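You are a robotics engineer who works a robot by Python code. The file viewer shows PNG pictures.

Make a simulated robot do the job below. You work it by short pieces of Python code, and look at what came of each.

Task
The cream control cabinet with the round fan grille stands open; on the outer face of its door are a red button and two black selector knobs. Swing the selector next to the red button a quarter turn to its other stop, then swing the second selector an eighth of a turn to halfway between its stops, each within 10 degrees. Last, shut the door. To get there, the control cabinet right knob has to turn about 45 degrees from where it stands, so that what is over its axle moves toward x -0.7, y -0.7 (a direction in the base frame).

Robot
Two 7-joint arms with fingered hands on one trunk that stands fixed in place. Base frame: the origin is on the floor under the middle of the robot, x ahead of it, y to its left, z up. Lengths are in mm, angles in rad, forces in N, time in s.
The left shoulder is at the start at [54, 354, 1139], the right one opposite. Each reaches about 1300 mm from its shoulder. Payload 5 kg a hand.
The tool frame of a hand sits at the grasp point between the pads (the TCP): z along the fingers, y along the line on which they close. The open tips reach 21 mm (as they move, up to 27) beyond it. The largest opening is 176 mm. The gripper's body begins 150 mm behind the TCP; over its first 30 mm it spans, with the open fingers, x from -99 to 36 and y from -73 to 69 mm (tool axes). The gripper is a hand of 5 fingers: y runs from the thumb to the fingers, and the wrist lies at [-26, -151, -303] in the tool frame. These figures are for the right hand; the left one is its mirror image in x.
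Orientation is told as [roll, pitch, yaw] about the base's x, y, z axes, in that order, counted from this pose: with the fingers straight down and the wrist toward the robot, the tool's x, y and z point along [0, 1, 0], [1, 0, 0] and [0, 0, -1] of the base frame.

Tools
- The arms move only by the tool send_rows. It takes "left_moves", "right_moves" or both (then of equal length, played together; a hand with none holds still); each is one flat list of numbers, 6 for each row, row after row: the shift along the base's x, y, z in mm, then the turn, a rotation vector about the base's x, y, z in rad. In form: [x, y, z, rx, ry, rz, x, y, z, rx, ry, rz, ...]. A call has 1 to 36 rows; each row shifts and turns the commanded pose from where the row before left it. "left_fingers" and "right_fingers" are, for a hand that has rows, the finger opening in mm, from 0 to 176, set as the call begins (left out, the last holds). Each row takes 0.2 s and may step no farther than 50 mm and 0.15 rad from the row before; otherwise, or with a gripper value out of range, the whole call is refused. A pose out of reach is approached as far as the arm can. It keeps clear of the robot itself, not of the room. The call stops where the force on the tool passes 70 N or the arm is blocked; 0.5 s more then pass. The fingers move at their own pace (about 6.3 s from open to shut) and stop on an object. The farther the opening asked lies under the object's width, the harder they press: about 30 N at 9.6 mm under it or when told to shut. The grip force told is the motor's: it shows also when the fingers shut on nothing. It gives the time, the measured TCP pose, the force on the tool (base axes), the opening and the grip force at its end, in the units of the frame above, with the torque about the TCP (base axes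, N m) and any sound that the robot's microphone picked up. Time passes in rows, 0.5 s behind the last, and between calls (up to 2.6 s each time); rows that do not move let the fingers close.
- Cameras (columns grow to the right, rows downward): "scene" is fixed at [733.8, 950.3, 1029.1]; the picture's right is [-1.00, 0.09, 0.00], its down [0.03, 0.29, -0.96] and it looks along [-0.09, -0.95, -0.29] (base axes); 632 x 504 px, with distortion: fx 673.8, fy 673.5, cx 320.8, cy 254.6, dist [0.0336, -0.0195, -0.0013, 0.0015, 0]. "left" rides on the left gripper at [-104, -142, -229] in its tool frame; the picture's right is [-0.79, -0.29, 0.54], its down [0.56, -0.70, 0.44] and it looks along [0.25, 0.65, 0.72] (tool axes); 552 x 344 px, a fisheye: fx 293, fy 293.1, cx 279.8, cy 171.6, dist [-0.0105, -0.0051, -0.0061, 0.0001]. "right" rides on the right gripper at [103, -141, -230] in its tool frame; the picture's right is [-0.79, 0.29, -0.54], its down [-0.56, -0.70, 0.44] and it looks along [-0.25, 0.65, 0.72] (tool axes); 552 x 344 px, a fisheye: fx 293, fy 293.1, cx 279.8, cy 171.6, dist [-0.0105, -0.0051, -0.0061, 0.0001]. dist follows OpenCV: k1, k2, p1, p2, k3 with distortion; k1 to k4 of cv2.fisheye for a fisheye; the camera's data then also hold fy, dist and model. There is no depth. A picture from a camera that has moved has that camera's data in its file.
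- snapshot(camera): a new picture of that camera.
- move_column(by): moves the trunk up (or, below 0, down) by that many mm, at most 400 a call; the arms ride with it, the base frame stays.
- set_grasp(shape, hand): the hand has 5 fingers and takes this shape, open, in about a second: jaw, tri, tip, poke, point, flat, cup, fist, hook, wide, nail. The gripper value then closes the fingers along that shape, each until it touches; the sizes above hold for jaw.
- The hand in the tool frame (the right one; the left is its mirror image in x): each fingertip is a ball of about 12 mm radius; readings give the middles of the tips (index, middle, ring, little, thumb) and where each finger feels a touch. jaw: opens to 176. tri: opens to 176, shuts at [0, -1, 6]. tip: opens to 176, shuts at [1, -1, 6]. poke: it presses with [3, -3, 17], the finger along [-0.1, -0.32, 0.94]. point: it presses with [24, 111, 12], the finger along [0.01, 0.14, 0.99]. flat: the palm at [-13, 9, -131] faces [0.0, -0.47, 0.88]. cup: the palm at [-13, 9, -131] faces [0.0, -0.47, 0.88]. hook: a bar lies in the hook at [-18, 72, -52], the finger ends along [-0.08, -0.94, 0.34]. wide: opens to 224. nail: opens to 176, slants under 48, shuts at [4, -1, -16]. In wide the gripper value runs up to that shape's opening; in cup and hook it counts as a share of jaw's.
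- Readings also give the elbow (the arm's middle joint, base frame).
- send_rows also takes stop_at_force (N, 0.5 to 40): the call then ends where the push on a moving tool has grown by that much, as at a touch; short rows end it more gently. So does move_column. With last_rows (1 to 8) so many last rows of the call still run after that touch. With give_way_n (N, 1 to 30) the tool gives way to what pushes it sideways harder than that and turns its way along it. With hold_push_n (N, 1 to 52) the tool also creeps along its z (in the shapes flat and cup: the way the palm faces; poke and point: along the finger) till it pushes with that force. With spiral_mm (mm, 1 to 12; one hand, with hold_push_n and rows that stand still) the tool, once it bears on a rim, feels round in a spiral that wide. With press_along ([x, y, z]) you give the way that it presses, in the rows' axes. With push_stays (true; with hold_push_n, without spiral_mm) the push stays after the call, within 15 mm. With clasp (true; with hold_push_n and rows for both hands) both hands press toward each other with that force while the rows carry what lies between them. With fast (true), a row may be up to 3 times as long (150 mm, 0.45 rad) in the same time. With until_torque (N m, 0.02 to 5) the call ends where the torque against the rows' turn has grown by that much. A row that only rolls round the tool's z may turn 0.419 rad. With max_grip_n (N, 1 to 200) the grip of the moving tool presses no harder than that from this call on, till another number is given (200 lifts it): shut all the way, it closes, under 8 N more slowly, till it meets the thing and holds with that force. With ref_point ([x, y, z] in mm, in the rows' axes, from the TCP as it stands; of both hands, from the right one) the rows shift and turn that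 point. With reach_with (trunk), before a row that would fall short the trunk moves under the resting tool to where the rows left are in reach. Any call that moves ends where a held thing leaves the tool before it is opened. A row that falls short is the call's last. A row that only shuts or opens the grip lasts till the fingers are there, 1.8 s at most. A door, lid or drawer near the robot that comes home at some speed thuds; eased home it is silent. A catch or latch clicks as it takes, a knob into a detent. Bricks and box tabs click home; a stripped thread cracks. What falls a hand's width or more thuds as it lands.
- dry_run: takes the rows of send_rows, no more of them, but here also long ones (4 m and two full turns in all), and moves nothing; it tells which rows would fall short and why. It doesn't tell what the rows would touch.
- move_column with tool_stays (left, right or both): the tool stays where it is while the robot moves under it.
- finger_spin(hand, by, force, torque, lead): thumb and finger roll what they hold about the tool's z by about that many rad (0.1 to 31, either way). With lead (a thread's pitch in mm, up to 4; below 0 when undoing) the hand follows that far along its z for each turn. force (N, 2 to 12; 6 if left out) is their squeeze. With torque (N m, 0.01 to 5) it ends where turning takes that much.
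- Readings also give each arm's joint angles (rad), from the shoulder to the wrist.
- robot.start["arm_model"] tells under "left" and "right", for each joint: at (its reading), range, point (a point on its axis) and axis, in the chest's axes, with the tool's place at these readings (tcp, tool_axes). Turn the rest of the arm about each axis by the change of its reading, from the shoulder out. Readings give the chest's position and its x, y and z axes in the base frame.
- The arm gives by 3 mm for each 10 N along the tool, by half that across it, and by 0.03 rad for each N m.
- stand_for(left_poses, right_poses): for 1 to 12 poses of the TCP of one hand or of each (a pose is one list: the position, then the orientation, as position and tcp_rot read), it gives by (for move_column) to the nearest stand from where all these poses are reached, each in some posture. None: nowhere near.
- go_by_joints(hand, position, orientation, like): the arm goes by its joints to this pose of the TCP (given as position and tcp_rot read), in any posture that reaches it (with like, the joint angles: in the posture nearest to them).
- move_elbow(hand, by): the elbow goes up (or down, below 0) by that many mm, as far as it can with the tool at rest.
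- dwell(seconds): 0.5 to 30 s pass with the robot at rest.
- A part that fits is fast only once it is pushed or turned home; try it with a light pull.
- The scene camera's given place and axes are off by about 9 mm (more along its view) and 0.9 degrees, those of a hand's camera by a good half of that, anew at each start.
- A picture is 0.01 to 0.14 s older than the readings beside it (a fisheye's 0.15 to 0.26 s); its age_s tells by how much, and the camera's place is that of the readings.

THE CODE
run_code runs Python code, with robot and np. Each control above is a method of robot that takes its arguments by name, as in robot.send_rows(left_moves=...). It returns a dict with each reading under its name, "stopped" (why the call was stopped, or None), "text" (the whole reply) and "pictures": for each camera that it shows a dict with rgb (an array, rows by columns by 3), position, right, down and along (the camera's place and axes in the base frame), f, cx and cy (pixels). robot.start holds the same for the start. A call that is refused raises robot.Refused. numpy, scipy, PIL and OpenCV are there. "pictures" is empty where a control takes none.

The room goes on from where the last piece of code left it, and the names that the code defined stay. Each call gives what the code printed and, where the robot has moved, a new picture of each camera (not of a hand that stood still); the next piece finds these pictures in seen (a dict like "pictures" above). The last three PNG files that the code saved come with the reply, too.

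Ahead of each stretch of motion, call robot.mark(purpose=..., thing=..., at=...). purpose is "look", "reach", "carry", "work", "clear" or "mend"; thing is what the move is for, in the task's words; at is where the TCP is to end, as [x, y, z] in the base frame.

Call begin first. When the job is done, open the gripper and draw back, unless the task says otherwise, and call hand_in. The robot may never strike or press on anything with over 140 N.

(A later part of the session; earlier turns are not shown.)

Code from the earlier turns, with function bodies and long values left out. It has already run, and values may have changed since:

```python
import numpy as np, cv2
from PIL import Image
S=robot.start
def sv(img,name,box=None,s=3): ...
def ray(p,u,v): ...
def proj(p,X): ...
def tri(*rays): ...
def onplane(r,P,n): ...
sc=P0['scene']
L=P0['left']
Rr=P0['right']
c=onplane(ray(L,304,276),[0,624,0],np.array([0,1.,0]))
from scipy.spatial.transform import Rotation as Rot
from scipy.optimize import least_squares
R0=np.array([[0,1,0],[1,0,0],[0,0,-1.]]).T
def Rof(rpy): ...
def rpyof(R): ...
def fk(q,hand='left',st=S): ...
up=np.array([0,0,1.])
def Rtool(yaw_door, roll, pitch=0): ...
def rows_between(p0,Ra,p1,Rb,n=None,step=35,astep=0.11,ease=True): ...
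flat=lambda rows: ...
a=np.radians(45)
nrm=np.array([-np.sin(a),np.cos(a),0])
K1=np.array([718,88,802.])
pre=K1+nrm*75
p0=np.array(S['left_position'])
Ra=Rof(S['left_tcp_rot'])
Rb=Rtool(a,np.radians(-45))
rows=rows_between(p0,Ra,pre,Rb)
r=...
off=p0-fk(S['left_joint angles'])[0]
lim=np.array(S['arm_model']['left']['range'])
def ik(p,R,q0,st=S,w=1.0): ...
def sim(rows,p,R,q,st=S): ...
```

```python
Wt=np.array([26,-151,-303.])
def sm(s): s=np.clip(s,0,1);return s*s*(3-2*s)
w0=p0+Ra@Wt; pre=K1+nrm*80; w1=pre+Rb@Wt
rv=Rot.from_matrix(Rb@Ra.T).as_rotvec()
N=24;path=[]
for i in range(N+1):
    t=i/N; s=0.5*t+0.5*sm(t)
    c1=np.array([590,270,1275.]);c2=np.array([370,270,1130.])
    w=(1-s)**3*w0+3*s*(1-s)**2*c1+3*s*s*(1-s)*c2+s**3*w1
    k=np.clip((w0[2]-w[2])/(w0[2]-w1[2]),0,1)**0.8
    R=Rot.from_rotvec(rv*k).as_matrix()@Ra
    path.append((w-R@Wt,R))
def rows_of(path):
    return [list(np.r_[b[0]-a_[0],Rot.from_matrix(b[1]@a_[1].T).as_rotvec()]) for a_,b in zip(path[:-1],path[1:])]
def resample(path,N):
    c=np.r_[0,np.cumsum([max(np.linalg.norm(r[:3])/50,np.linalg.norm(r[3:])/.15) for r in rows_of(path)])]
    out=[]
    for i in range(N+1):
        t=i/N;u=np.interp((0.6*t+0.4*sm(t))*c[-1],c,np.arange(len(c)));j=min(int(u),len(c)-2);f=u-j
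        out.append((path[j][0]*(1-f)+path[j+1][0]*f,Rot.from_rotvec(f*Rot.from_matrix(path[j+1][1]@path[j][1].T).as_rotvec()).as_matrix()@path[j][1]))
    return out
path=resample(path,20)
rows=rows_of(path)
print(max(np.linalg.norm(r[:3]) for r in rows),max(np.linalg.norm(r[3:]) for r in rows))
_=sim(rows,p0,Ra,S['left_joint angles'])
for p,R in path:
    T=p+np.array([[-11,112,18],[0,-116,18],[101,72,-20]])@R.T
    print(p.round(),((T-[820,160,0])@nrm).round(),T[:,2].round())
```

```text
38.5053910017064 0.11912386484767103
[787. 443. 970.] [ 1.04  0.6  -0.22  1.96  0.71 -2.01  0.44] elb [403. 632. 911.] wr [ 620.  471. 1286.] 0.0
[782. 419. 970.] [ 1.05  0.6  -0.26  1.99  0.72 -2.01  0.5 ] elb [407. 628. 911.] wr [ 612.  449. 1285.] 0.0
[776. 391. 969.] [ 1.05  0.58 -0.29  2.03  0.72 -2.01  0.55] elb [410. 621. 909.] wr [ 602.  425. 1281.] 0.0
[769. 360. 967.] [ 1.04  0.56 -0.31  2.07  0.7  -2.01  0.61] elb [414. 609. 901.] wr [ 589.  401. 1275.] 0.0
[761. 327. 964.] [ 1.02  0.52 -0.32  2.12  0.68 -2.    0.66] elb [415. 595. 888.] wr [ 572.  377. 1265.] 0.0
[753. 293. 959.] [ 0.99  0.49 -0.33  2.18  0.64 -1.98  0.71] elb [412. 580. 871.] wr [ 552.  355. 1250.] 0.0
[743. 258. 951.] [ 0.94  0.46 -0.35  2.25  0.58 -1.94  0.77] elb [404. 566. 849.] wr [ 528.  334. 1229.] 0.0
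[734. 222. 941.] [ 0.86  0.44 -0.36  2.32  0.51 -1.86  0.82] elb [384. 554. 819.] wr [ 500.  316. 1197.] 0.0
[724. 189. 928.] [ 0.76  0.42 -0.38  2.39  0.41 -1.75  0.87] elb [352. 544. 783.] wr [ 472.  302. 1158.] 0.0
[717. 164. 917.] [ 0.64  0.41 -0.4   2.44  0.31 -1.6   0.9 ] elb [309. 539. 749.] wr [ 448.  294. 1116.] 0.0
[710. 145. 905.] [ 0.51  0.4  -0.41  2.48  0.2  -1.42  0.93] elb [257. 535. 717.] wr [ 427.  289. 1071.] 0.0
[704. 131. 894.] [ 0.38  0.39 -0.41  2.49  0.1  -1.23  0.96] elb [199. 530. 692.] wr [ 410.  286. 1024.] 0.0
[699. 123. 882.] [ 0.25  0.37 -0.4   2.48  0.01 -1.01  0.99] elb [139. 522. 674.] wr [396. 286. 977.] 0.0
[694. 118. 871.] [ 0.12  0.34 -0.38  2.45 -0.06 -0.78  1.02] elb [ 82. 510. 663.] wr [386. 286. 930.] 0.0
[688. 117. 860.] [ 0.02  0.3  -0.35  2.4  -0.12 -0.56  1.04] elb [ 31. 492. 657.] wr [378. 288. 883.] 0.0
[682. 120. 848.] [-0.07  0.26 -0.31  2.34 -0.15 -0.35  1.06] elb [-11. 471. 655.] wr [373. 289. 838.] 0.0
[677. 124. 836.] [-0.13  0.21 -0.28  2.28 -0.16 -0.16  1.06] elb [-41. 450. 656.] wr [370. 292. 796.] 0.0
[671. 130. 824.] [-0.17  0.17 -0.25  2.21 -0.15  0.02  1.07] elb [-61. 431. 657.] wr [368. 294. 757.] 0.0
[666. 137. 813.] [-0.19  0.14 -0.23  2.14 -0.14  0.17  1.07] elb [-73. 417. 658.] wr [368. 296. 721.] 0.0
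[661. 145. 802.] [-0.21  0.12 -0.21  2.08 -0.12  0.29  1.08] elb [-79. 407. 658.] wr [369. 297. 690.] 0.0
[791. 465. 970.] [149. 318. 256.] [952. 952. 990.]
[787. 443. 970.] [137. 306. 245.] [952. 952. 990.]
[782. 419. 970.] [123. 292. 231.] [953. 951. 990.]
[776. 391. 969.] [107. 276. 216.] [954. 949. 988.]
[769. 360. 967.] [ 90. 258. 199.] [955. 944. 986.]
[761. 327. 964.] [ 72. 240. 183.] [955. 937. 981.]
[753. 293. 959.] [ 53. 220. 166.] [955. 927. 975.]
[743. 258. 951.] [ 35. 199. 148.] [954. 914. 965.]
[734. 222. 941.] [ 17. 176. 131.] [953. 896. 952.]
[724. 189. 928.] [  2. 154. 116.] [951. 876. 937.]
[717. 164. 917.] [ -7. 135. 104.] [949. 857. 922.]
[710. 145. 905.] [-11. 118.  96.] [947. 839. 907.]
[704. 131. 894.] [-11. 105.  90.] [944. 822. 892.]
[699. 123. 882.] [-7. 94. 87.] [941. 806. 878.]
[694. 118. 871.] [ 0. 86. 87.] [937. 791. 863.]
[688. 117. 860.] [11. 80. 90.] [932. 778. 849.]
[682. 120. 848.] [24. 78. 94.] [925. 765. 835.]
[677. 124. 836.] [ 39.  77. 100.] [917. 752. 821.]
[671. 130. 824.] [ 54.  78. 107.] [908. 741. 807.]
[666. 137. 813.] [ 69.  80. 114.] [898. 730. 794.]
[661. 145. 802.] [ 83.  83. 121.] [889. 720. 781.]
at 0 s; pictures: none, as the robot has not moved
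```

```python
N=40;path=[]
for i in range(N+1):
    s=i/N
    c1=np.array([560,300,1250.]);c2=np.array([385,270,1080.])
    w=(1-s)**3*w0+3*s*(1-s)**2*c1+3*s*s*(1-s)*c2+s**3*w1
    k=np.clip((w0[2]-w[2])/(w0[2]-w1[2]),0,1)*0.5+0.5*s
    R=Rot.from_rotvec([0,0,0.30*np.sin(np.pi*k)]).as_matrix()@Rot.from_rotvec(rv*k).as_matrix()@Ra
    path.append((w-R@Wt,R))
path=resample(path,20)
rows=rows_of(path)
print(max(np.linalg.norm(r[:3]) for r in rows),max(np.linalg.norm(r[3:]) for r in rows))
_=sim(rows,p0,Ra,S['left_joint angles'])
for p,R in path:
    T=p+np.array([[-11,112,18],[0,-116,18],[101,72,-20]])@R.T
    print(p.round(),((T-[820,160,0])@nrm).round(),T[:,2].round())
print(robot.dry_run(left_moves=flat(rows))['text'])
```

```text
30.753240789327926 0.10892282515309622
[790. 445. 971.] [ 1.03  0.58 -0.19  1.97  0.69 -2.01  0.44] elb [404. 624. 902.] wr [ 618.  475. 1284.] 0.0
[788. 422. 971.] [ 1.02  0.56 -0.2   2.    0.66 -2.01  0.49] elb [407. 614. 895.] wr [ 608.  456. 1280.] 0.0
[786. 396. 971.] [ 1.    0.53 -0.21  2.05  0.63 -2.    0.55] elb [409. 601. 884.] wr [ 595.  434. 1273.] 0.0
[783. 367. 970.] [ 0.98  0.5  -0.22  2.1   0.58 -1.99  0.62] elb [408. 586. 870.] wr [ 578.  410. 1262.] 0.0
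[779. 337. 967.] [ 0.94  0.46 -0.24  2.17  0.51 -1.97  0.7 ] elb [403. 570. 851.] wr [ 557.  384. 1245.] 0.0
[775. 309. 961.] [ 0.89  0.43 -0.26  2.24  0.42 -1.93  0.77] elb [392. 556. 828.] wr [ 533.  360. 1222.] 0.0
[772. 287. 954.] [ 0.82  0.41 -0.28  2.31  0.33 -1.87  0.84] elb [373. 545. 802.] wr [ 508.  340. 1194.] 0.0
[768. 269. 945.] [ 0.74  0.4  -0.31  2.37  0.22 -1.78  0.91] elb [346. 537. 774.] wr [ 485.  323. 1160.] 0.0
[764. 254. 935.] [ 0.64  0.39 -0.33  2.42  0.1  -1.67  0.97] elb [309. 532. 746.] wr [ 462.  311. 1122.] 0.0
[759. 240. 924.] [ 0.53  0.38 -0.35  2.45 -0.02 -1.52  1.02] elb [264. 528. 718.] wr [ 441.  302. 1080.] 0.0
[753. 228. 912.] [ 0.41  0.38 -0.37  2.47 -0.13 -1.34  1.09] elb [212. 526. 695.] wr [ 423.  296. 1035.] 0.0
[746. 215. 899.] [ 0.28  0.37 -0.38  2.47 -0.24 -1.14  1.16] elb [156. 522. 677.] wr [408. 292. 989.] 0.0
[737. 202. 887.] [ 0.17  0.35 -0.37  2.44 -0.34 -0.93  1.23] elb [102. 515. 666.] wr [396. 290. 943.] 0.0
[727. 189. 874.] [ 0.06  0.32 -0.35  2.41 -0.43 -0.72  1.3 ] elb [ 53. 500. 659.] wr [387. 289. 899.] 0.0
[716. 177. 861.] [-0.03  0.27 -0.32  2.36 -0.5  -0.5   1.36] elb [  8. 475. 654.] wr [380. 290. 857.] 0.0
[704. 167. 848.] [-0.1   0.2  -0.27  2.3  -0.55 -0.29  1.39] elb [-29. 444. 652.] wr [375. 291. 817.] 0.0
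[693. 158. 836.] [-0.16  0.13 -0.23  2.25 -0.55 -0.09  1.41] elb [-56. 412. 653.] wr [372. 292. 780.] 0.0
[681. 152. 824.] [-0.19  0.08 -0.19  2.19 -0.54  0.07  1.41] elb [-73. 388. 655.] wr [370. 294. 746.] 0.0
[671. 147. 812.] [-0.21  0.04 -0.16  2.13 -0.52  0.21  1.41] elb [-83. 371. 657.] wr [369. 296. 716.] 0.0
[661. 145. 802.] [-0.22  0.02 -0.14  2.08 -0.49  0.33  1.4 ] elb [-88. 361. 658.] wr [369. 297. 690.] 0.0
[791. 465. 970.] [149. 318. 256.] [952. 952. 990.]
[790. 445. 971.] [137. 303. 246.] [955. 951. 990.]
[788. 422. 971.] [122. 285. 234.] [959. 949. 990.]
[786. 396. 971.] [107. 265. 221.] [962. 945. 989.]
[783. 367. 970.] [ 91. 243. 208.] [966. 939. 986.]
[779. 337. 967.] [ 76. 218. 195.] [969. 930. 981.]
[775. 309. 961.] [ 63. 193. 185.] [971. 918. 973.]
[772. 287. 954.] [ 55. 172. 177.] [972. 904. 964.]
[768. 269. 945.] [ 50. 153. 172.] [972. 889. 952.]
[764. 254. 935.] [ 48. 137. 167.] [970. 873. 939.]
[759. 240. 924.] [ 47. 123. 163.] [968. 856. 925.]
[753. 228. 912.] [ 48. 111. 158.] [964. 839. 910.]
[746. 215. 899.] [ 48. 100. 153.] [959. 822. 894.]
[737. 202. 887.] [ 49.  92. 146.] [953. 807. 879.]
[727. 189. 874.] [ 51.  85. 140.] [945. 792. 863.]
[716. 177. 861.] [ 54.  81. 134.] [937. 778. 848.]
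[704. 167. 848.] [ 58.  78. 129.] [928. 764. 833.]
[693. 158. 836.] [ 63.  77. 125.] [918. 752. 819.]
[681. 152. 824.] [ 70.  78. 123.] [908. 740. 805.]
[671. 147. 812.] [ 77.  80. 122.] [898. 729. 793.]
[661. 145. 802.] [ 83.  83. 121.] [889. 720. 781.]
every row is in reach
left fingertips at the last pose, as now bent (base frame): [[707.0, 185.0, 883.0], [722.0, 199.0, 862.0], [732.0, 219.0, 842.0], [722.0, 254.0, 821.0], [611.0, 91.0, 733.0]]
at 0 s; pictures: scene
```

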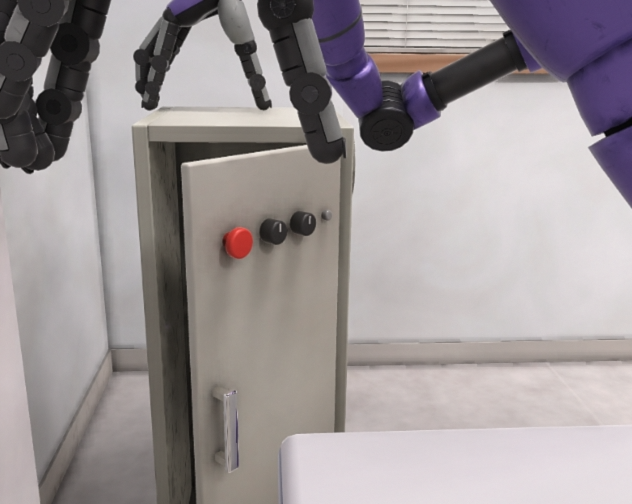

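```python
robot.mark(purpose='reach',thing='selector next to the red button',at=[float(x) for x in K1])
r=robot.set_grasp(shape='tip',hand='left');print(r['text'])
r1=robot.send_rows(left_moves=flat(rows[:5]),left_fingers=52);print(r1['text'])
cmd_p,cmd_R=path[5]
print(r1['pictures'].keys())
```

```text
clock: 0.9
left_position: [788.5, 465.2, 971.8]
left_tcp_rot: [0.005, 0.005, 0.005]
left_ft_force: [0.1, -0.3, 0.5]
left_wrist_torque: [0.03, 0.0, -0.01]
left_width: 168.4
left_grasp_force: 0.0
left_shape: tip
left_fingertips: [[-1.0, 99.8, 5.0], [16.4, -7.3, -74.8], [44.2, -12.5, -94.9], [64.2, -17.0, -98.2], [-0.5, -101.1, 3.9]]
left_joint angles: [1.018, 0.581, -0.161, 1.95, 0.668, -2.016, 0.368]
left_elbow: [402.4, 620.7, 903.2]
right_position: [837.3, -288.4, 940.4]
right_tcp_rot: [-0.001, 0.004, 0.0]
right_ft_force: [0.1, -0.1, 0.0]
right_wrist_torque: [0.01, -0.01, 0.01]
right_width: 175.6
right_grasp_force: 0.1
right_shape: jaw
right_fingertips: [[10.9, 100.0, 6.8], [-18.9, 99.7, 7.0], [-48.8, 101.2, -0.1], [-74.8, 98.2, -32.5], [0.5, -101.4, 3.6]]
right_joint angles: [1.1, 0.37, -0.417, 1.876, 0.497, -1.983, 0.536]
right_elbow: [460.2, -521.6, 896.9]
trunk travel left (down, up): [-299.0, 502.0]
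chest position: [50.5, 0.3, 1139.7]
chest axes: [[0.9887, -0.0002, -0.1497], [0.0002, 1.0, 0.0], [0.1497, -0.0001, 0.9887]]
clock: 2.4
left_position: [778.3, 334.3, 970.7]
left_tcp_rot: [-0.161, -0.176, 0.155]
left_ft_force: [-0.7, -1.4, 0.6]
left_wrist_torque: [0.08, 0.0, -0.04]
left_width: 70.8
left_grasp_force: 0.0
left_shape: tip
left_fingertips: [[0.5, 42.3, 6.5], [15.5, -6.6, -83.1], [44.3, -12.7, -97.4], [63.7, -15.2, -108.1], [-0.1, -53.2, 5.4]]
left_joint angles: [1.028, 0.689, -0.443, 2.185, 0.67, -1.819, 0.925]
left_elbow: [383.9, 658.8, 918.1]
right_position: [838.0, -288.5, 940.3]
right_tcp_rot: [0.001, 0.004, 0.0]
right_ft_force: [-0.9, 0.3, 0.5]
right_wrist_torque: [0.0, -0.05, 0.02]
right_width: 175.6
right_grasp_force: 0.1
right_shape: jaw
right_fingertips: [[10.9, 100.0, 6.8], [-18.9, 99.7, 7.0], [-48.8, 101.2, -0.1], [-74.8, 98.2, -32.5], [0.5, -101.4, 3.6]]
right_joint angles: [1.101, 0.37, -0.417, 1.876, 0.497, -1.983, 0.536]
right_elbow: [460.2, -521.6, 896.9]
left joints allow a turn about the tool's z of: [4.014, -1.92]
the left forearm leant on something, up to 14 N
trunk travel left (down, up): [-299.0, 502.0]
chest position: [50.4, -0.4, 1141.1]
chest axes: [[0.9887, -0.0001, -0.1498], [0.0002, 1.0, 0.001], [0.1498, -0.001, 0.9887]]
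dict_keys([])
at 2 s; pictures: scene, left
```

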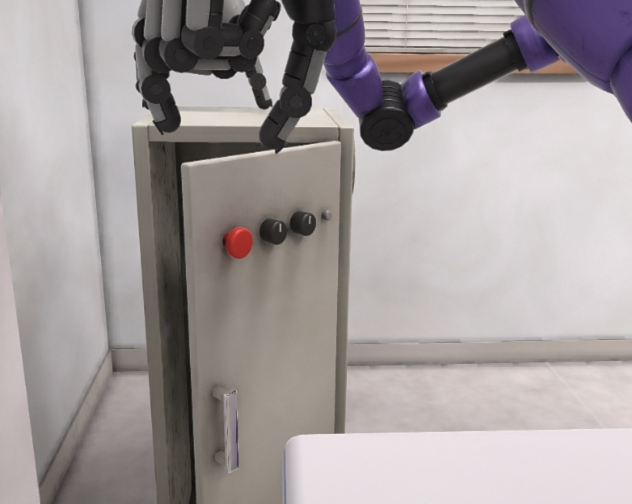

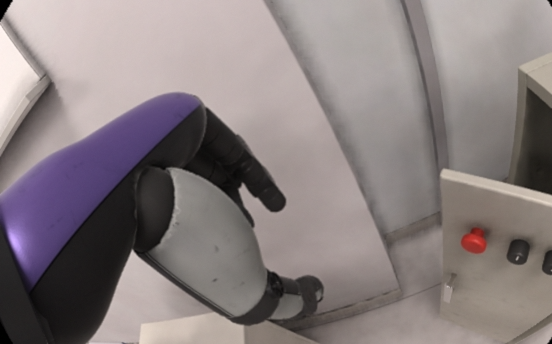

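```python
P1=dict(seen);L1=P1['left'];sc1=P1['scene']
print({k:v for k,v in L1.items() if k!='rgb'})
sv(L1['rgb'],'a.png',(110,274,360,344),5)
sv(np.vstack([sc['rgb'][400:,250:],sc1['rgb'][400:,250:]]),'b.png',None,3)
sv(L1['rgb'],'c.png',(412,144,552,344),5)
print(proj(L1,[[889,624,584],[887,1029,584],[878,624,0]]))
for y in (600,624,650,680,720):
    X=onplane(ray(sc1,293,435),[0,y,0],np.array([0,1.,0]));print(X,proj(L1,X),proj(L,X))
print(fk(r1['left_joint angles'],'left',r1))
```

```text
{'position': array([ 610.2,  241.3, 1186.2]), 'right': array([-0.075, -0.89 , -0.45 ]), 'down': array([-0.667,  0.38 , -0.641]), 'along': array([ 0.742,  0.252, -0.622]), 'f': 293.0, 'cx': 279.8, 'cy': 171.6, 'fy': 293.1, 'dist': array([-0.011, -0.005, -0.006,  0.   ]), 'model': 'fisheye', 'age_s': 0.175}
[[243.9   308.875]
 [140.957 325.985]
 [322.087 349.452]]
[719.038 600.    812.556] [[184.589 353.051]] [[281.086 342.463]]
[720.05  624.    827.392] [[168.668 350.983]] [[262.77  346.829]]
[721.145 650.    843.464] [[151.982 348.393]] [[242.989 351.02 ]]
[722.409 680.    862.009] [[133.554 345.01 ]] [[220.477 355.126]]
[724.095 720.    886.736] [[110.501 339.968]] [[191.41  359.369]]
(array([762.182, 335.067, 983.131]), array([[-0.123,  0.97 ,  0.209],
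       [ 0.979,  0.153, -0.132],
       [-0.16 ,  0.189, -0.969]]), array([[  52.503,  268.201, 1139.541],
       [  52.506,  354.001, 1139.528],
       [ 142.613,  449.185, 1067.158],
       [ 381.401,  659.25 ,  917.871],
       [ 458.612,  577.369, 1019.958],
       [ 549.4  ,  377.667, 1243.709],
       [ 590.662,  376.882, 1207.416]]))
at 2 s; pictures: a.png, b.png, c.png
```

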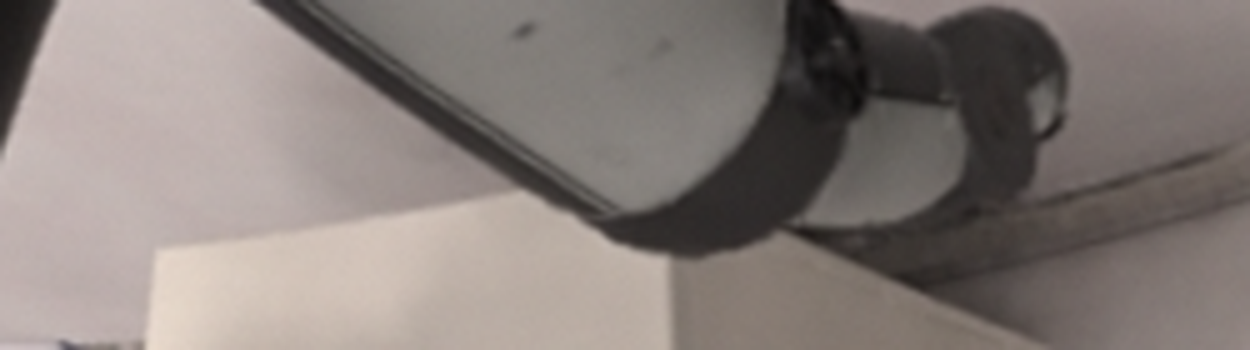

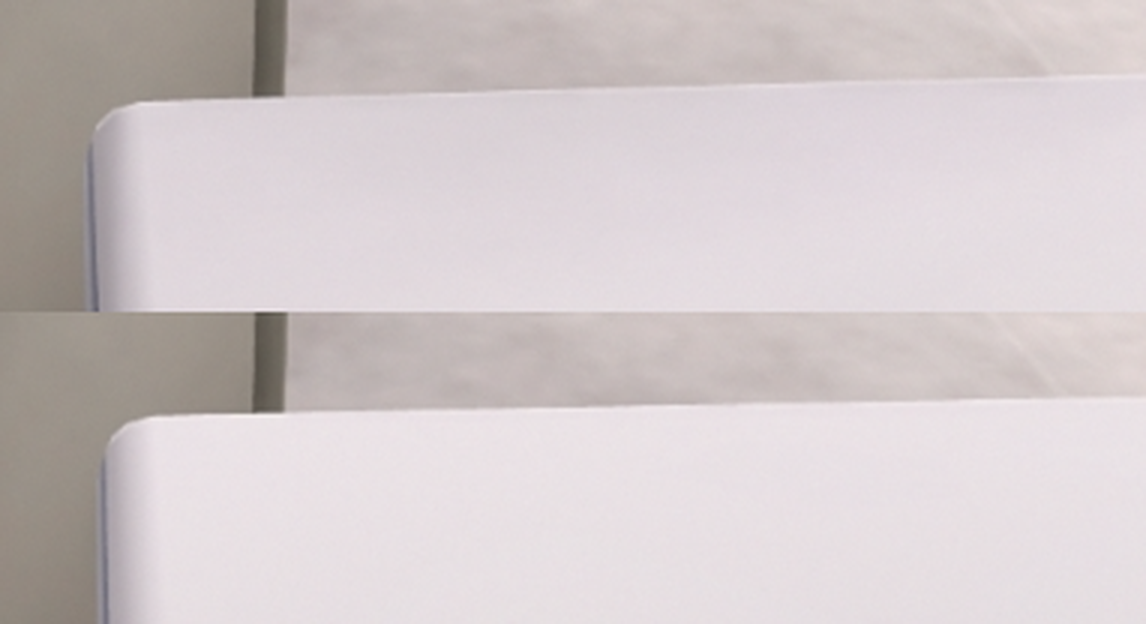

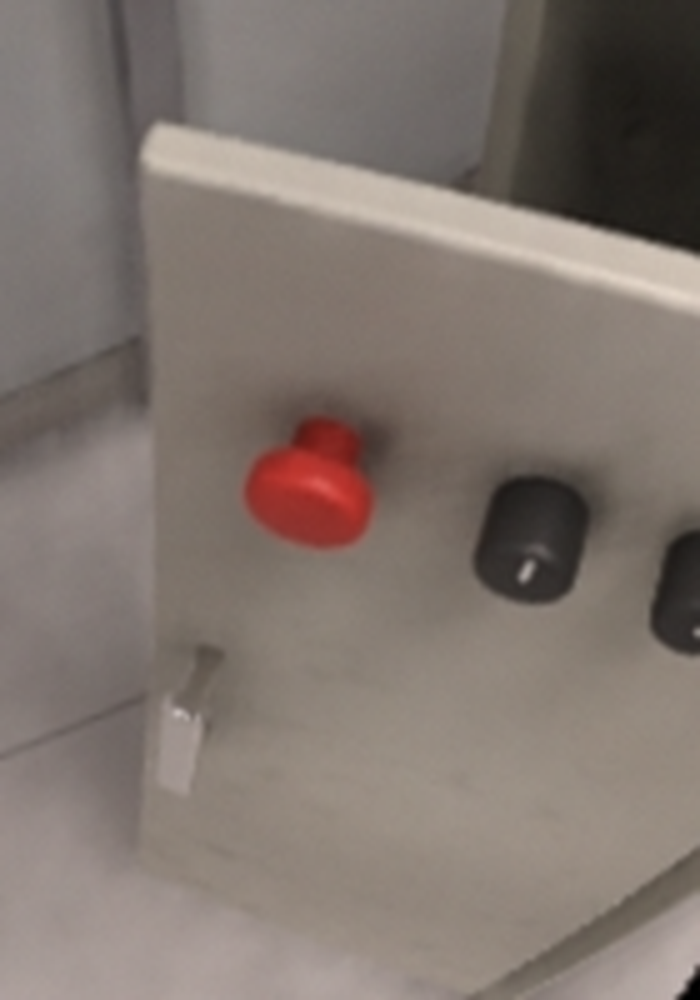

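```python
def brief(r):
    skip=('right_tcp','right_ft','right_wrist','right_width','right_grasp','right_shape','right_finger','right_joint','right_elbow','left_shape')
    print('\n'.join(l for l in r['text'].split('\n') if not l.startswith(skip)));print('stopped:',r['stopped'])
robot.mark(purpose='mend',thing='left elbow clear of the appliance beside it',at=[778,334,1120])
r2=robot.move_column(by=150);brief(r2)
```

```text
clock: 4.8
left_position: [778.1, 337.5, 1116.2]
left_tcp_rot: [-0.168, -0.163, 0.151]
left_ft_force: [0.1, -0.1, -0.4]
left_wrist_torque: [0.02, 0.07, 0.02]
left_width: 51.9
left_grasp_force: 0.1
left_fingertips: [[-0.6, 38.0, 6.5], [16.3, -7.3, -81.2], [43.6, -11.9, -96.8], [62.2, -15.0, -107.9], [-0.2, -39.6, 5.0]]
left_joint angles: [0.902, 0.6, -0.365, 2.133, 0.607, -1.841, 0.82]
left_elbow: [374.0, 625.2, 1038.6]
right_position: [837.4, -287.6, 1088.6]
the left forearm leant on something, up to 24 N
trunk travel left (down, up): [-449.0, 352.0]
chest position: [30.4, 0.3, 1290.1]
chest axes: [[0.998, -0.0002, -0.0627], [0.0002, 1.0, 0.0], [0.0627, 0.0, 0.998]]
stopped: None
at 5 s; pictures: scene, right, left
```

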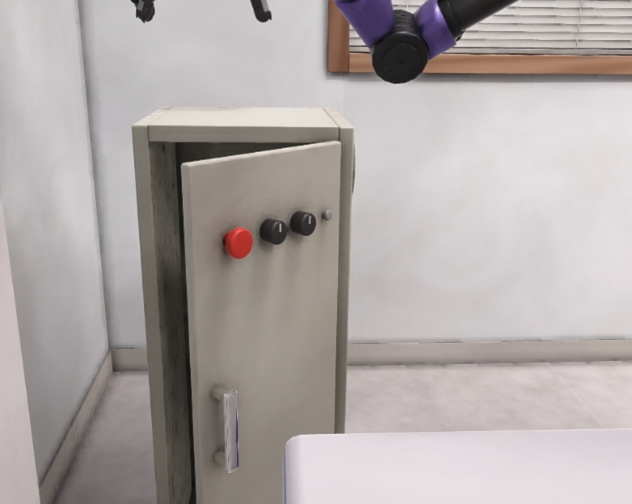

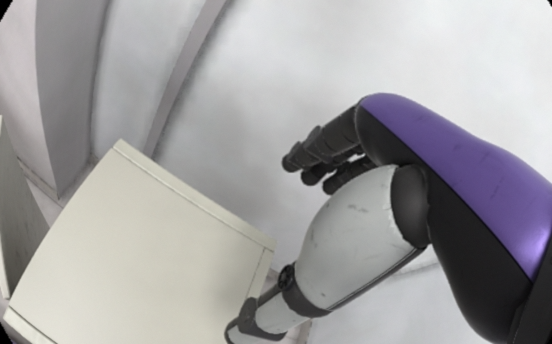

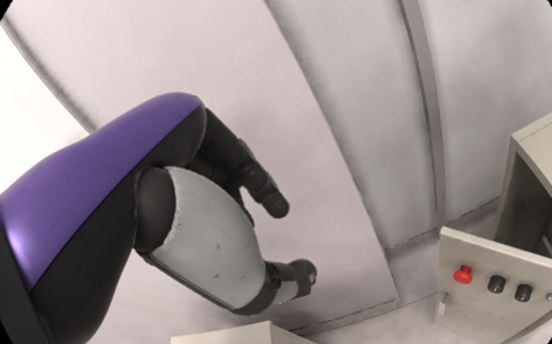

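```python
P2=dict(seen);L2=P2['left'];sc2=P2['scene'];R2=P2['right']
from PIL import ImageDraw
def svg(img,name,box,s,marks=(),step=10):
    im=Image.fromarray(img).crop(box);im=im.resize((im.width*s,im.height*s),Image.BICUBIC);d=ImageDraw.Draw(im)
    for u in range((box[0]//step+1)*step,box[2],step):
        x=(u-box[0]+.5)*s;d.line([x,0,x,8],fill=(0,0,255));d.text((x+2,8),str(u),fill=(0,0,255))
    for v in range((box[1]//step+1)*step,box[3],step):
        y=(v-box[1]+.5)*s;d.line([0,y,8,y],fill=(0,0,255));d.text((10,y-5),str(v),fill=(0,0,255))
    for u,v in marks:
        x=(u-box[0]+.5)*s;y=(v-box[1]+.5)*s;d.ellipse([x-1.5,y-1.5,x+1.5,y+1.5],fill=(0,255,0))
    im.save(name)
svg(L2['rgb'],'a.png',(422,114,552,334),5)
svg(sc2['rgb'],'b.png',(120,95,370,275),5)
svg(R2['rgb'],'c.png',(0,104,300,344),4)
```

```text
at 5 s; pictures: a.png, b.png, c.png
```

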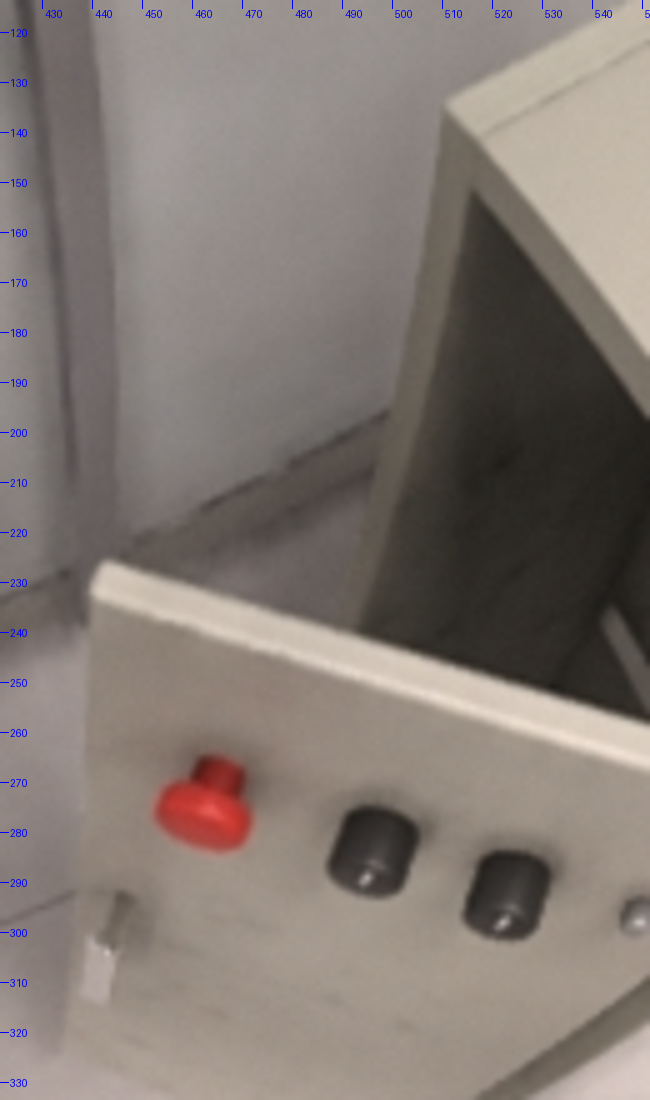

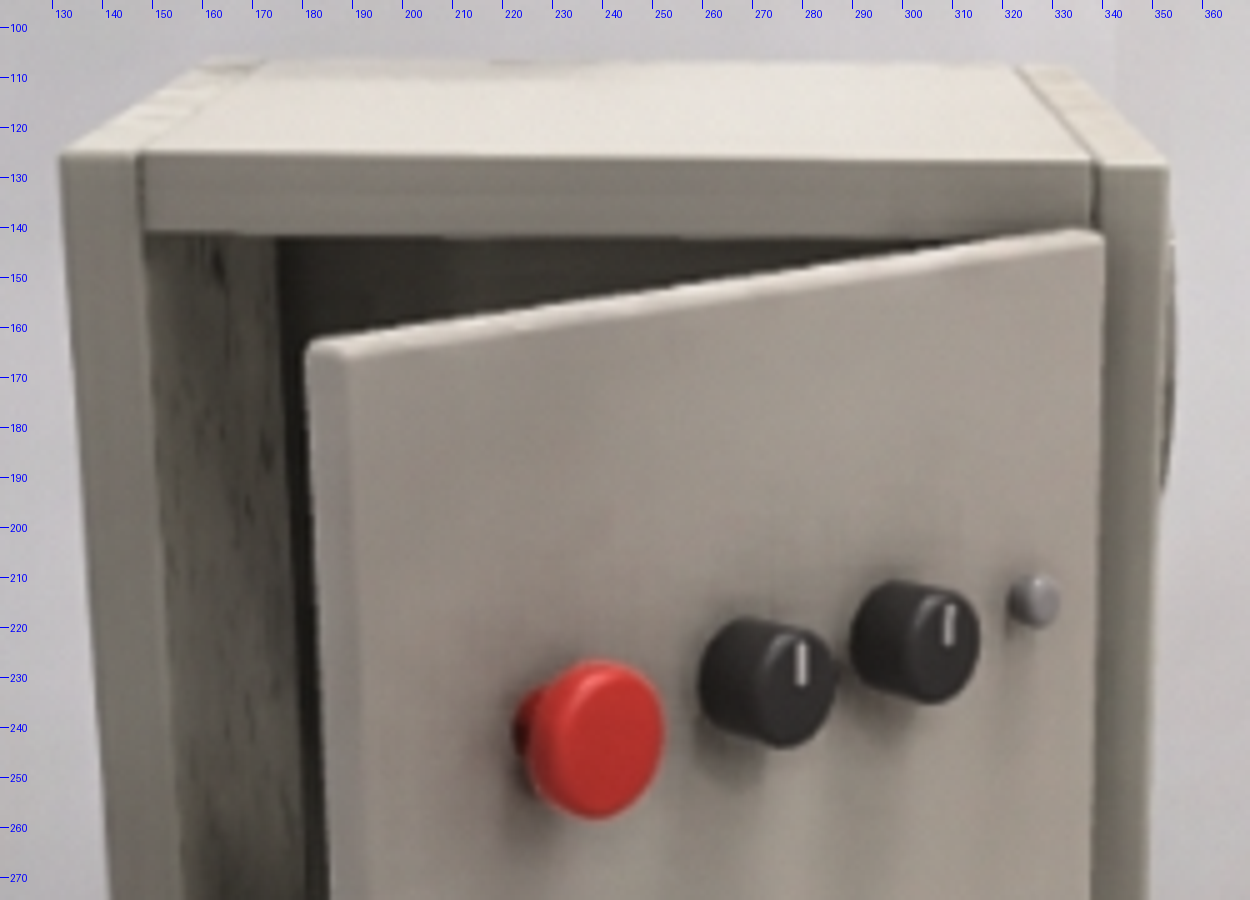

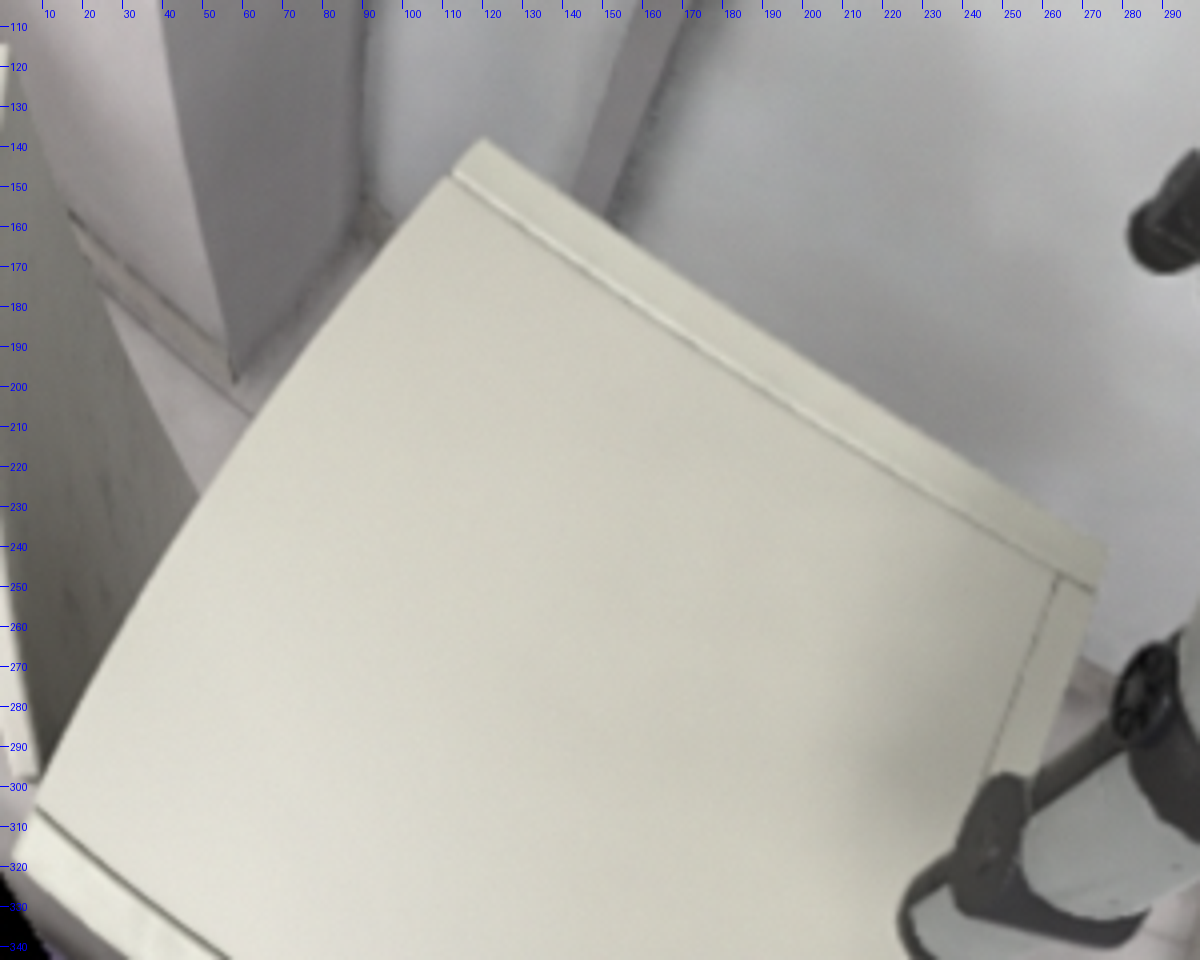

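```python
views={'sc':(sc,'scene'),'L0':(L,'left'),'L1':(L1,'left'),'L2':(L2,'left'),'R0':(Rr,'right'),'R2':(R2,'right')}
obs={'m1':{'sc':(279.9,227.2),'L2':(494.9,289.1),'L1':(516.7,257.7)},
'm2':{'sc':(309.4,219.5),'L2':(522.1,297.9)},
'red':{'sc':(238.8,242.4),'L2':(462.2,276.6),'L1':(473.3,242.7),'L0':(531.7,148.3)},
'A':{'sc':(131.3,124.8),'L2':(510.4,134.2),'R2':(120.3,137.5),'R0':(135.5,70.5)},
'A2':{'sc':(147.3,124.8),'L2':(516.7,141),'R2':(112.2,146.8),'R0':(125,80)},
'B':{'sc':(353.2,127.4),'R2':(2.5,317)},'B2':{'sc':(338.6,126.8),'R2':(8.3,305.2)},
'C':{'sc':(162,106.5),'R2':(276,240)},
'do':{'sc':(189.5,165),'L2':(439.5,231.8),'L1':(439.7,174.5),'L0':(500.1,88.9)},
'di':{'sc':(180.5,162.5),'L2':(442.3,225.3),'L1':(443.1,167.9),'L0':(500.7,80.1)},
'lamp':{'sc':(326.8,214.7),'L2':(549.3,296.9)},
'in':{'sc':(148.8,140.8),'L2':(515.8,150.8)}}
def tipW(r,h,i): return np.array(r[h+'_position'])+Rof(r[h+'_tcp_rot'])@np.array(r[h+'_fingertips'][i])
known=[(tipW(S,'right',0),'sc',(149.8,102.5),1.5),(tipW(S,'right',4),'sc',(263.3,102.5),1.5),(tipW(S,'left',4),'sc',(326.3,146.5),3)]
def adj(p,e):
    A=np.stack([p['right'],p['down'],p['along']],1);A2=A@Rot.from_rotvec(e[3:]).as_matrix()
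    q=dict(p);q['position']=p['position']+A@e[:3];q['right'],q['down'],q['along']=A2.T;return q
def BA():
    names=list(obs);X0=np.array([tri(*[ray(views[v][0],*uv) for v,uv in obs[n].items()])[0] for n in names])
    ci={'scene':0,'left':1,'right':2};sig=np.array([[5,5,8,.009,.009,.009],[3,3,4,.005,.005,.005],[3,3,4,.005,.005,.005]])
    def f(x):
        E=x[:18].reshape(3,6)*sig;X=x[18:].reshape(-1,3);V={k:adj(p,E[ci[c]]) for k,(p,c) in views.items()}
        res=[x[:18]]
        for n,Xi in zip(names,X):
            for v,uv in obs[n].items(): res.append((proj(V[v],Xi)[0]-uv)/0.8)
        for Xi,v,uv,s in known: res.append((proj(V[v],Xi)[0]-uv)/s)
        return np.concatenate(res)
    o=least_squares(f,np.r_[np.zeros(18),X0.ravel()],loss='soft_l1')
    E=o.x[:18].reshape(3,6)*sig
    print('E',E,'rms',np.sqrt(np.mean(o.fun[18:]**2)),'known res',o.fun[-2*len(known):])
    return {c:E[i] for c,i in ci.items()},dict(zip(names,o.x[18:].reshape(-1,3)))
E,X=BA()
for k,v in X.items(): print(k,v)
scA=adj(sc,E['scene'])
h=onplane(ray(scA,340.3,141.5),X['do'],up);print('hinge corner',h,np.degrees(np.arctan2(*(X['do']-h)[1::-1])))
print(np.degrees(np.arctan2(*(X['m1']-X['m2'])[1::-1])),np.linalg.norm(X['m1']-X['m2']))
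```

```text
E [[  0.416  -1.463 -12.178  -0.006  -0.003  -0.024]
 [ -8.597   3.973  -1.584  -0.001   0.009  -0.007]
 [  5.708  -1.038  -0.575  -0.001   0.004   0.002]] rms 0.7617683188062598 known res [-0.172  0.679  0.528  0.193 -0.232 -1.08 ]
m1 [714.899  81.856 801.318]
m2 [672.728  41.674 801.917]
red [768.484 129.163 793.597]
A [930.845 -64.692 917.925]
A2 [908.704 -65.482 918.463]
B [601.904 -66.499 918.521]
B2 [623.493 -67.687 919.135]
C [ 931.089 -370.8    918.887]
do [824.799 157.552 897.333]
di [835.029 147.207 898.075]
lamp [643.219 -15.039 795.093]
in [907.239 -64.905 894.903]
hinge corner [620.66  -65.509 897.333] 47.53611434629451
43.617119470698256 58.25189352552545
at 5 s; pictures: none, as the robot has not moved
```

```python
a=np.radians(44.5);nrm=np.array([-np.sin(a),np.cos(a),0]);dr=np.array([np.cos(a),np.sin(a),0])
K1=np.array([715,82,794.]);K2=np.array([673,41.3,794.])
Rb=Rtool(a,np.radians(-45));pre=K1+nrm*70
qc=np.array(r2['left_joint angles'])
pf,Rf,_=fk(qc,'left',r2);off=np.array(r2['left_position'])-pf;print('off',off,Rot.from_matrix(Rof(r2['left_tcp_rot'])@Rf.T).as_rotvec())
def ik_e(p,R,q0,ey,st):
    def f(q):
        pp,RR,pts=fk(q,'left',st)
        return np.r_[pp+off-p,300*Rot.from_matrix(RR@R.T).as_rotvec(),0.2*(pts[3][1]-ey),0.01*(q-q0)]
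    return least_squares(f,q0,bounds=(lim[:,0],lim[:,1])).x
for ey in (420,500):
  for q0 in ([0,.2,-.3,1.8,.5,.4,.4],[0,.2,-.3,1.8,-2.5,-.4,2.9]):
    qt=ik_e(pre,Rb,np.array(q0),ey,r2);print(ey,qt,fk(qt,'left',r2)[2][3])
qt=ik_e(pre,Rb,np.array([0,.2,-.3,1.8,.5,.4,.4]),430,r2)
for s in np.linspace(0,1,11):
    p,R,pts=fk(qc+(qt-qc)*s,'left',r2);p=p+off
    T=p+np.array([[0,50,18],[0,-50,18],[101,72,-20],[-40,90,-60]])@R.T
    print(round(s,1),p.round(),'elb',pts[3].round(),'wr',pts[5].round(),((T-X['do'])@nrm).round(),T[:,2].round(),T[:,0].max().round())
```

```text
off [ 16.301  -0.321 -11.714] [-0.001  0.018  0.   ]
420 [-0.194  0.153 -0.294  1.665  0.082  0.62   0.888] [-51.5   420.    799.392]
420 [ 0.69   0.667 -1.761  1.752 -1.501 -1.457  3.002] [275.61  635.04  952.419]
500 [-0.117  0.331 -0.504  1.665  0.519  0.682  0.559] [-13.623 500.    811.721]
500 [ 0.598  0.687 -1.633  1.763 -1.555 -1.366  3.002] [245.027 642.641 938.42 ]
0.0 [ 778.  338. 1116.] elb [ 372.  626. 1039.] wr [ 551.  384. 1390.] [128. 186. 203.  92.] [1108. 1090. 1132. 1197.] 858.0
0.1 [ 823.  290. 1080.] elb [350. 608. 996.] wr [ 579.  379. 1326.] [ 59. 118. 133.  37.] [1075. 1051. 1086. 1169.] 895.0
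0.2 [ 857.  248. 1044.] elb [323. 589. 955.] wr [ 598.  373. 1257.] [ 4. 62. 75. -4.] [1045. 1013. 1043. 1141.] 921.0
0.3 [ 879.  214. 1009.] elb [289. 570. 917.] wr [ 607.  367. 1184.] [-37.  18.  31. -31.] [1015.  976. 1002. 1111.] 946.0
0.4 [890. 188. 975.] elb [251. 551. 883.] wr [ 607.  359. 1107.] [-62. -12.   2. -43.] [ 985.  940.  962. 1079.] 959.0
0.5 [887. 168. 940.] elb [208. 532. 854.] wr [ 595.  350. 1030.] [-73. -29. -13. -41.] [ 956.  904.  924. 1046.] 958.0
0.6 [871. 154. 906.] elb [161. 512. 831.] wr [573. 340. 953.] [-69. -33. -13. -26.] [ 927.  870.  887. 1012.] 943.0
0.7 [841. 145. 874.] elb [112. 492. 814.] wr [539. 328. 877.] [-51. -24.   0.   3.] [898. 837. 853. 978.] 913.0
0.8 [796. 139. 843.] elb [ 59. 471. 802.] wr [495. 316. 806.] [-20.  -2.  27.  43.] [872. 806. 822. 944.] 869.0
0.9 [738. 135. 816.] elb [  6. 451. 798.] wr [440. 302. 740.] [22. 32. 65. 93.] [848. 780. 795. 913.] 811.0
1.0 [666. 132. 794.] elb [-48. 430. 800.] wr [375. 286. 681.] [ 75.  75. 113. 153.] [829. 759. 773. 886.] 739.0
at 5 s; pictures: none, as the robot has not moved
```

```python
pc=np.array(r2['left_position']);Rc=Rof(r2['left_tcp_rot'])
rv=Rot.from_matrix(Rb@Rc.T).as_rotvec()
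Rv=Rot.from_rotvec([0,0,.1]).as_matrix()@Rot.from_rotvec(rv*0.55).as_matrix()@Rc
pv=np.array([705,235,935.])
qv=ik_e(pv,Rv,qc+(qt-qc)*.55,410,r2);print(qv)
for s in np.linspace(0,1,9):
    p,R,pts=fk(qc+(qv-qc)*s,'left',r2);p=p+off
    T=p+np.array([[0,50,18],[0,-50,18],[101,72,-20],[-40,90,-60]])@R.T
    print(round(s,2),p.round(),'elb',pts[3].round(),'wr',pts[5].round(),((T-X['do'])@nrm).round(),T[:,2].round(),T[:,0].max().round())
_=sim(rows_between(pv,Rv,pre,Rb,n=8),pv,Rv,qv,r2)
```

```text
[-0.137  0.116 -0.061  2.348  0.185 -0.696  0.597]
0.0 [ 778.  338. 1116.] elb [ 372.  626. 1039.] wr [ 551.  384. 1390.] [128. 186. 203.  92.] [1108. 1090. 1132. 1197.] 858.0
0.12 [ 786.  292. 1080.] elb [347. 601. 986.] wr [ 549.  374. 1335.] [ 86. 147. 158.  60.] [1074. 1051. 1090. 1167.] 860.0
0.25 [ 788.  254. 1049.] elb [313. 575. 937.] wr [ 540.  366. 1281.] [ 56. 118. 125.  39.] [1046. 1018. 1053. 1141.] 855.0
0.38 [ 784.  224. 1023.] elb [271. 549. 893.] wr [ 526.  360. 1230.] [ 37.  97. 104.  30.] [1024.  991. 1023. 1120.] 852.0
0.5 [ 776.  205. 1001.] elb [221. 522. 856.] wr [ 506.  356. 1181.] [29. 86. 96. 32.] [1007.  967.  998. 1103.] 844.0
0.62 [764. 197. 983.] elb [166. 495. 827.] wr [ 481.  354. 1134.] [ 33.  84. 100.  45.] [ 992.  947.  976. 1087.] 831.0
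0.75 [749. 200. 966.] elb [106. 467. 806.] wr [ 451.  353. 1091.] [ 48.  93. 117.  69.] [ 978.  930.  957. 1072.] 812.0
0.88 [729. 213. 950.] elb [ 43. 439. 795.] wr [ 417.  353. 1052.] [ 74. 111. 146. 102.] [ 966.  913.  941. 1058.] 786.0
1.0 [705. 235. 935.] elb [-22. 410. 794.] wr [ 379.  354. 1017.] [111. 138. 187. 143.] [ 953.  897.  926. 1044.] 754.0
[703. 229. 926.] [-0.17  0.12 -0.07  2.32  0.2  -0.61  0.59] elb [-37. 411. 796.] wr [376. 352. 996.] 0.0
[698. 216. 909.] [-0.21  0.13 -0.09  2.26  0.23 -0.43  0.59] elb [-60. 418. 801.] wr [371. 347. 954.] 0.0
[692. 200. 887.] [-0.25  0.16 -0.14  2.18  0.27 -0.22  0.6 ] elb [-77. 431. 806.] wr [366. 340. 901.] 0.0
[685. 183. 864.] [-0.26  0.2  -0.19  2.08  0.29 -0.    0.62] elb [-81. 445. 810.] wr [365. 330. 848.] 0.0
[679. 167. 842.] [-0.25  0.22 -0.25  1.96  0.29  0.2   0.65] elb [-76. 456. 810.] wr [365. 319. 795.] 0.0
[673. 151. 820.] [-0.22  0.23 -0.31  1.84  0.29  0.4   0.69] elb [-62. 460. 808.] wr [368. 305. 743.] 0.0
[668. 138. 803.] [-0.19  0.23 -0.36  1.72  0.27  0.56  0.73] elb [-47. 457. 805.] wr [372. 293. 701.] 0.0
[666. 132. 794.] [-0.17  0.23 -0.38  1.67  0.27  0.63  0.75] elb [-38. 454. 803.] wr [375. 286. 681.] 0.0
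at 5 s; pictures: none, as the robot has not moved
```

```python
robot.mark(purpose='reach',thing='selector next to the red button',at=[float(x) for x in K1-nrm*6])
r3=robot.go_by_joints(hand='left',position=[float(x) for x in pv],orientation=[float(x) for x in rpyof(Rv)],like=[float(x) for x in qv]);brief(r3)
s3={c:robot.snapshot(camera=c)['pictures'][c] for c in ('left','scene')}
if r3['stopped'] is None and r3['left_elbow'][1]<480 and 'leant' not in r3['text']:
    pre=K1+nrm*60
    r4=robot.send_rows(left_moves=flat(rows_between(r3['left_position'],Rof(r3['left_tcp_rot']),pre,Rb,n=9)));brief(r4)
    cmd_p,cmd_R=pre.copy(),Rb.copy()
sv(s3['left']['rgb'],'a.png',None,2)
```

```text
clock: 8.9
left_position: [705.7, 235.0, 934.9]
left_tcp_rot: [-0.814, -0.6, 0.436]
left_ft_force: [-0.6, 0.5, 0.5]
left_wrist_torque: [0.01, -0.04, 0.0]
left_width: 54.4
left_grasp_force: 0.1
left_fingertips: [[-4.4, 37.7, 7.5], [18.3, -6.4, -82.4], [42.9, -11.3, -96.9], [62.2, -15.0, -107.9], [-0.2, -39.6, 5.0]]
left_joint angles: [0.253, 0.922, -0.77, 2.332, -0.55, -0.874, 1.97]
left_elbow: [125.8, 736.5, 982.4]
right_position: [836.8, -288.0, 1090.6]
trunk travel left (down, up): [-449.0, 352.0]
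chest position: [30.0, 0.4, 1290.5]
chest axes: [[0.9981, -0.0001, -0.0615], [0.0001, 1.0, 0.0], [0.0615, 0.0, 0.9981]]
stopped: None
at 9 s; pictures: scene, left, a.png
```

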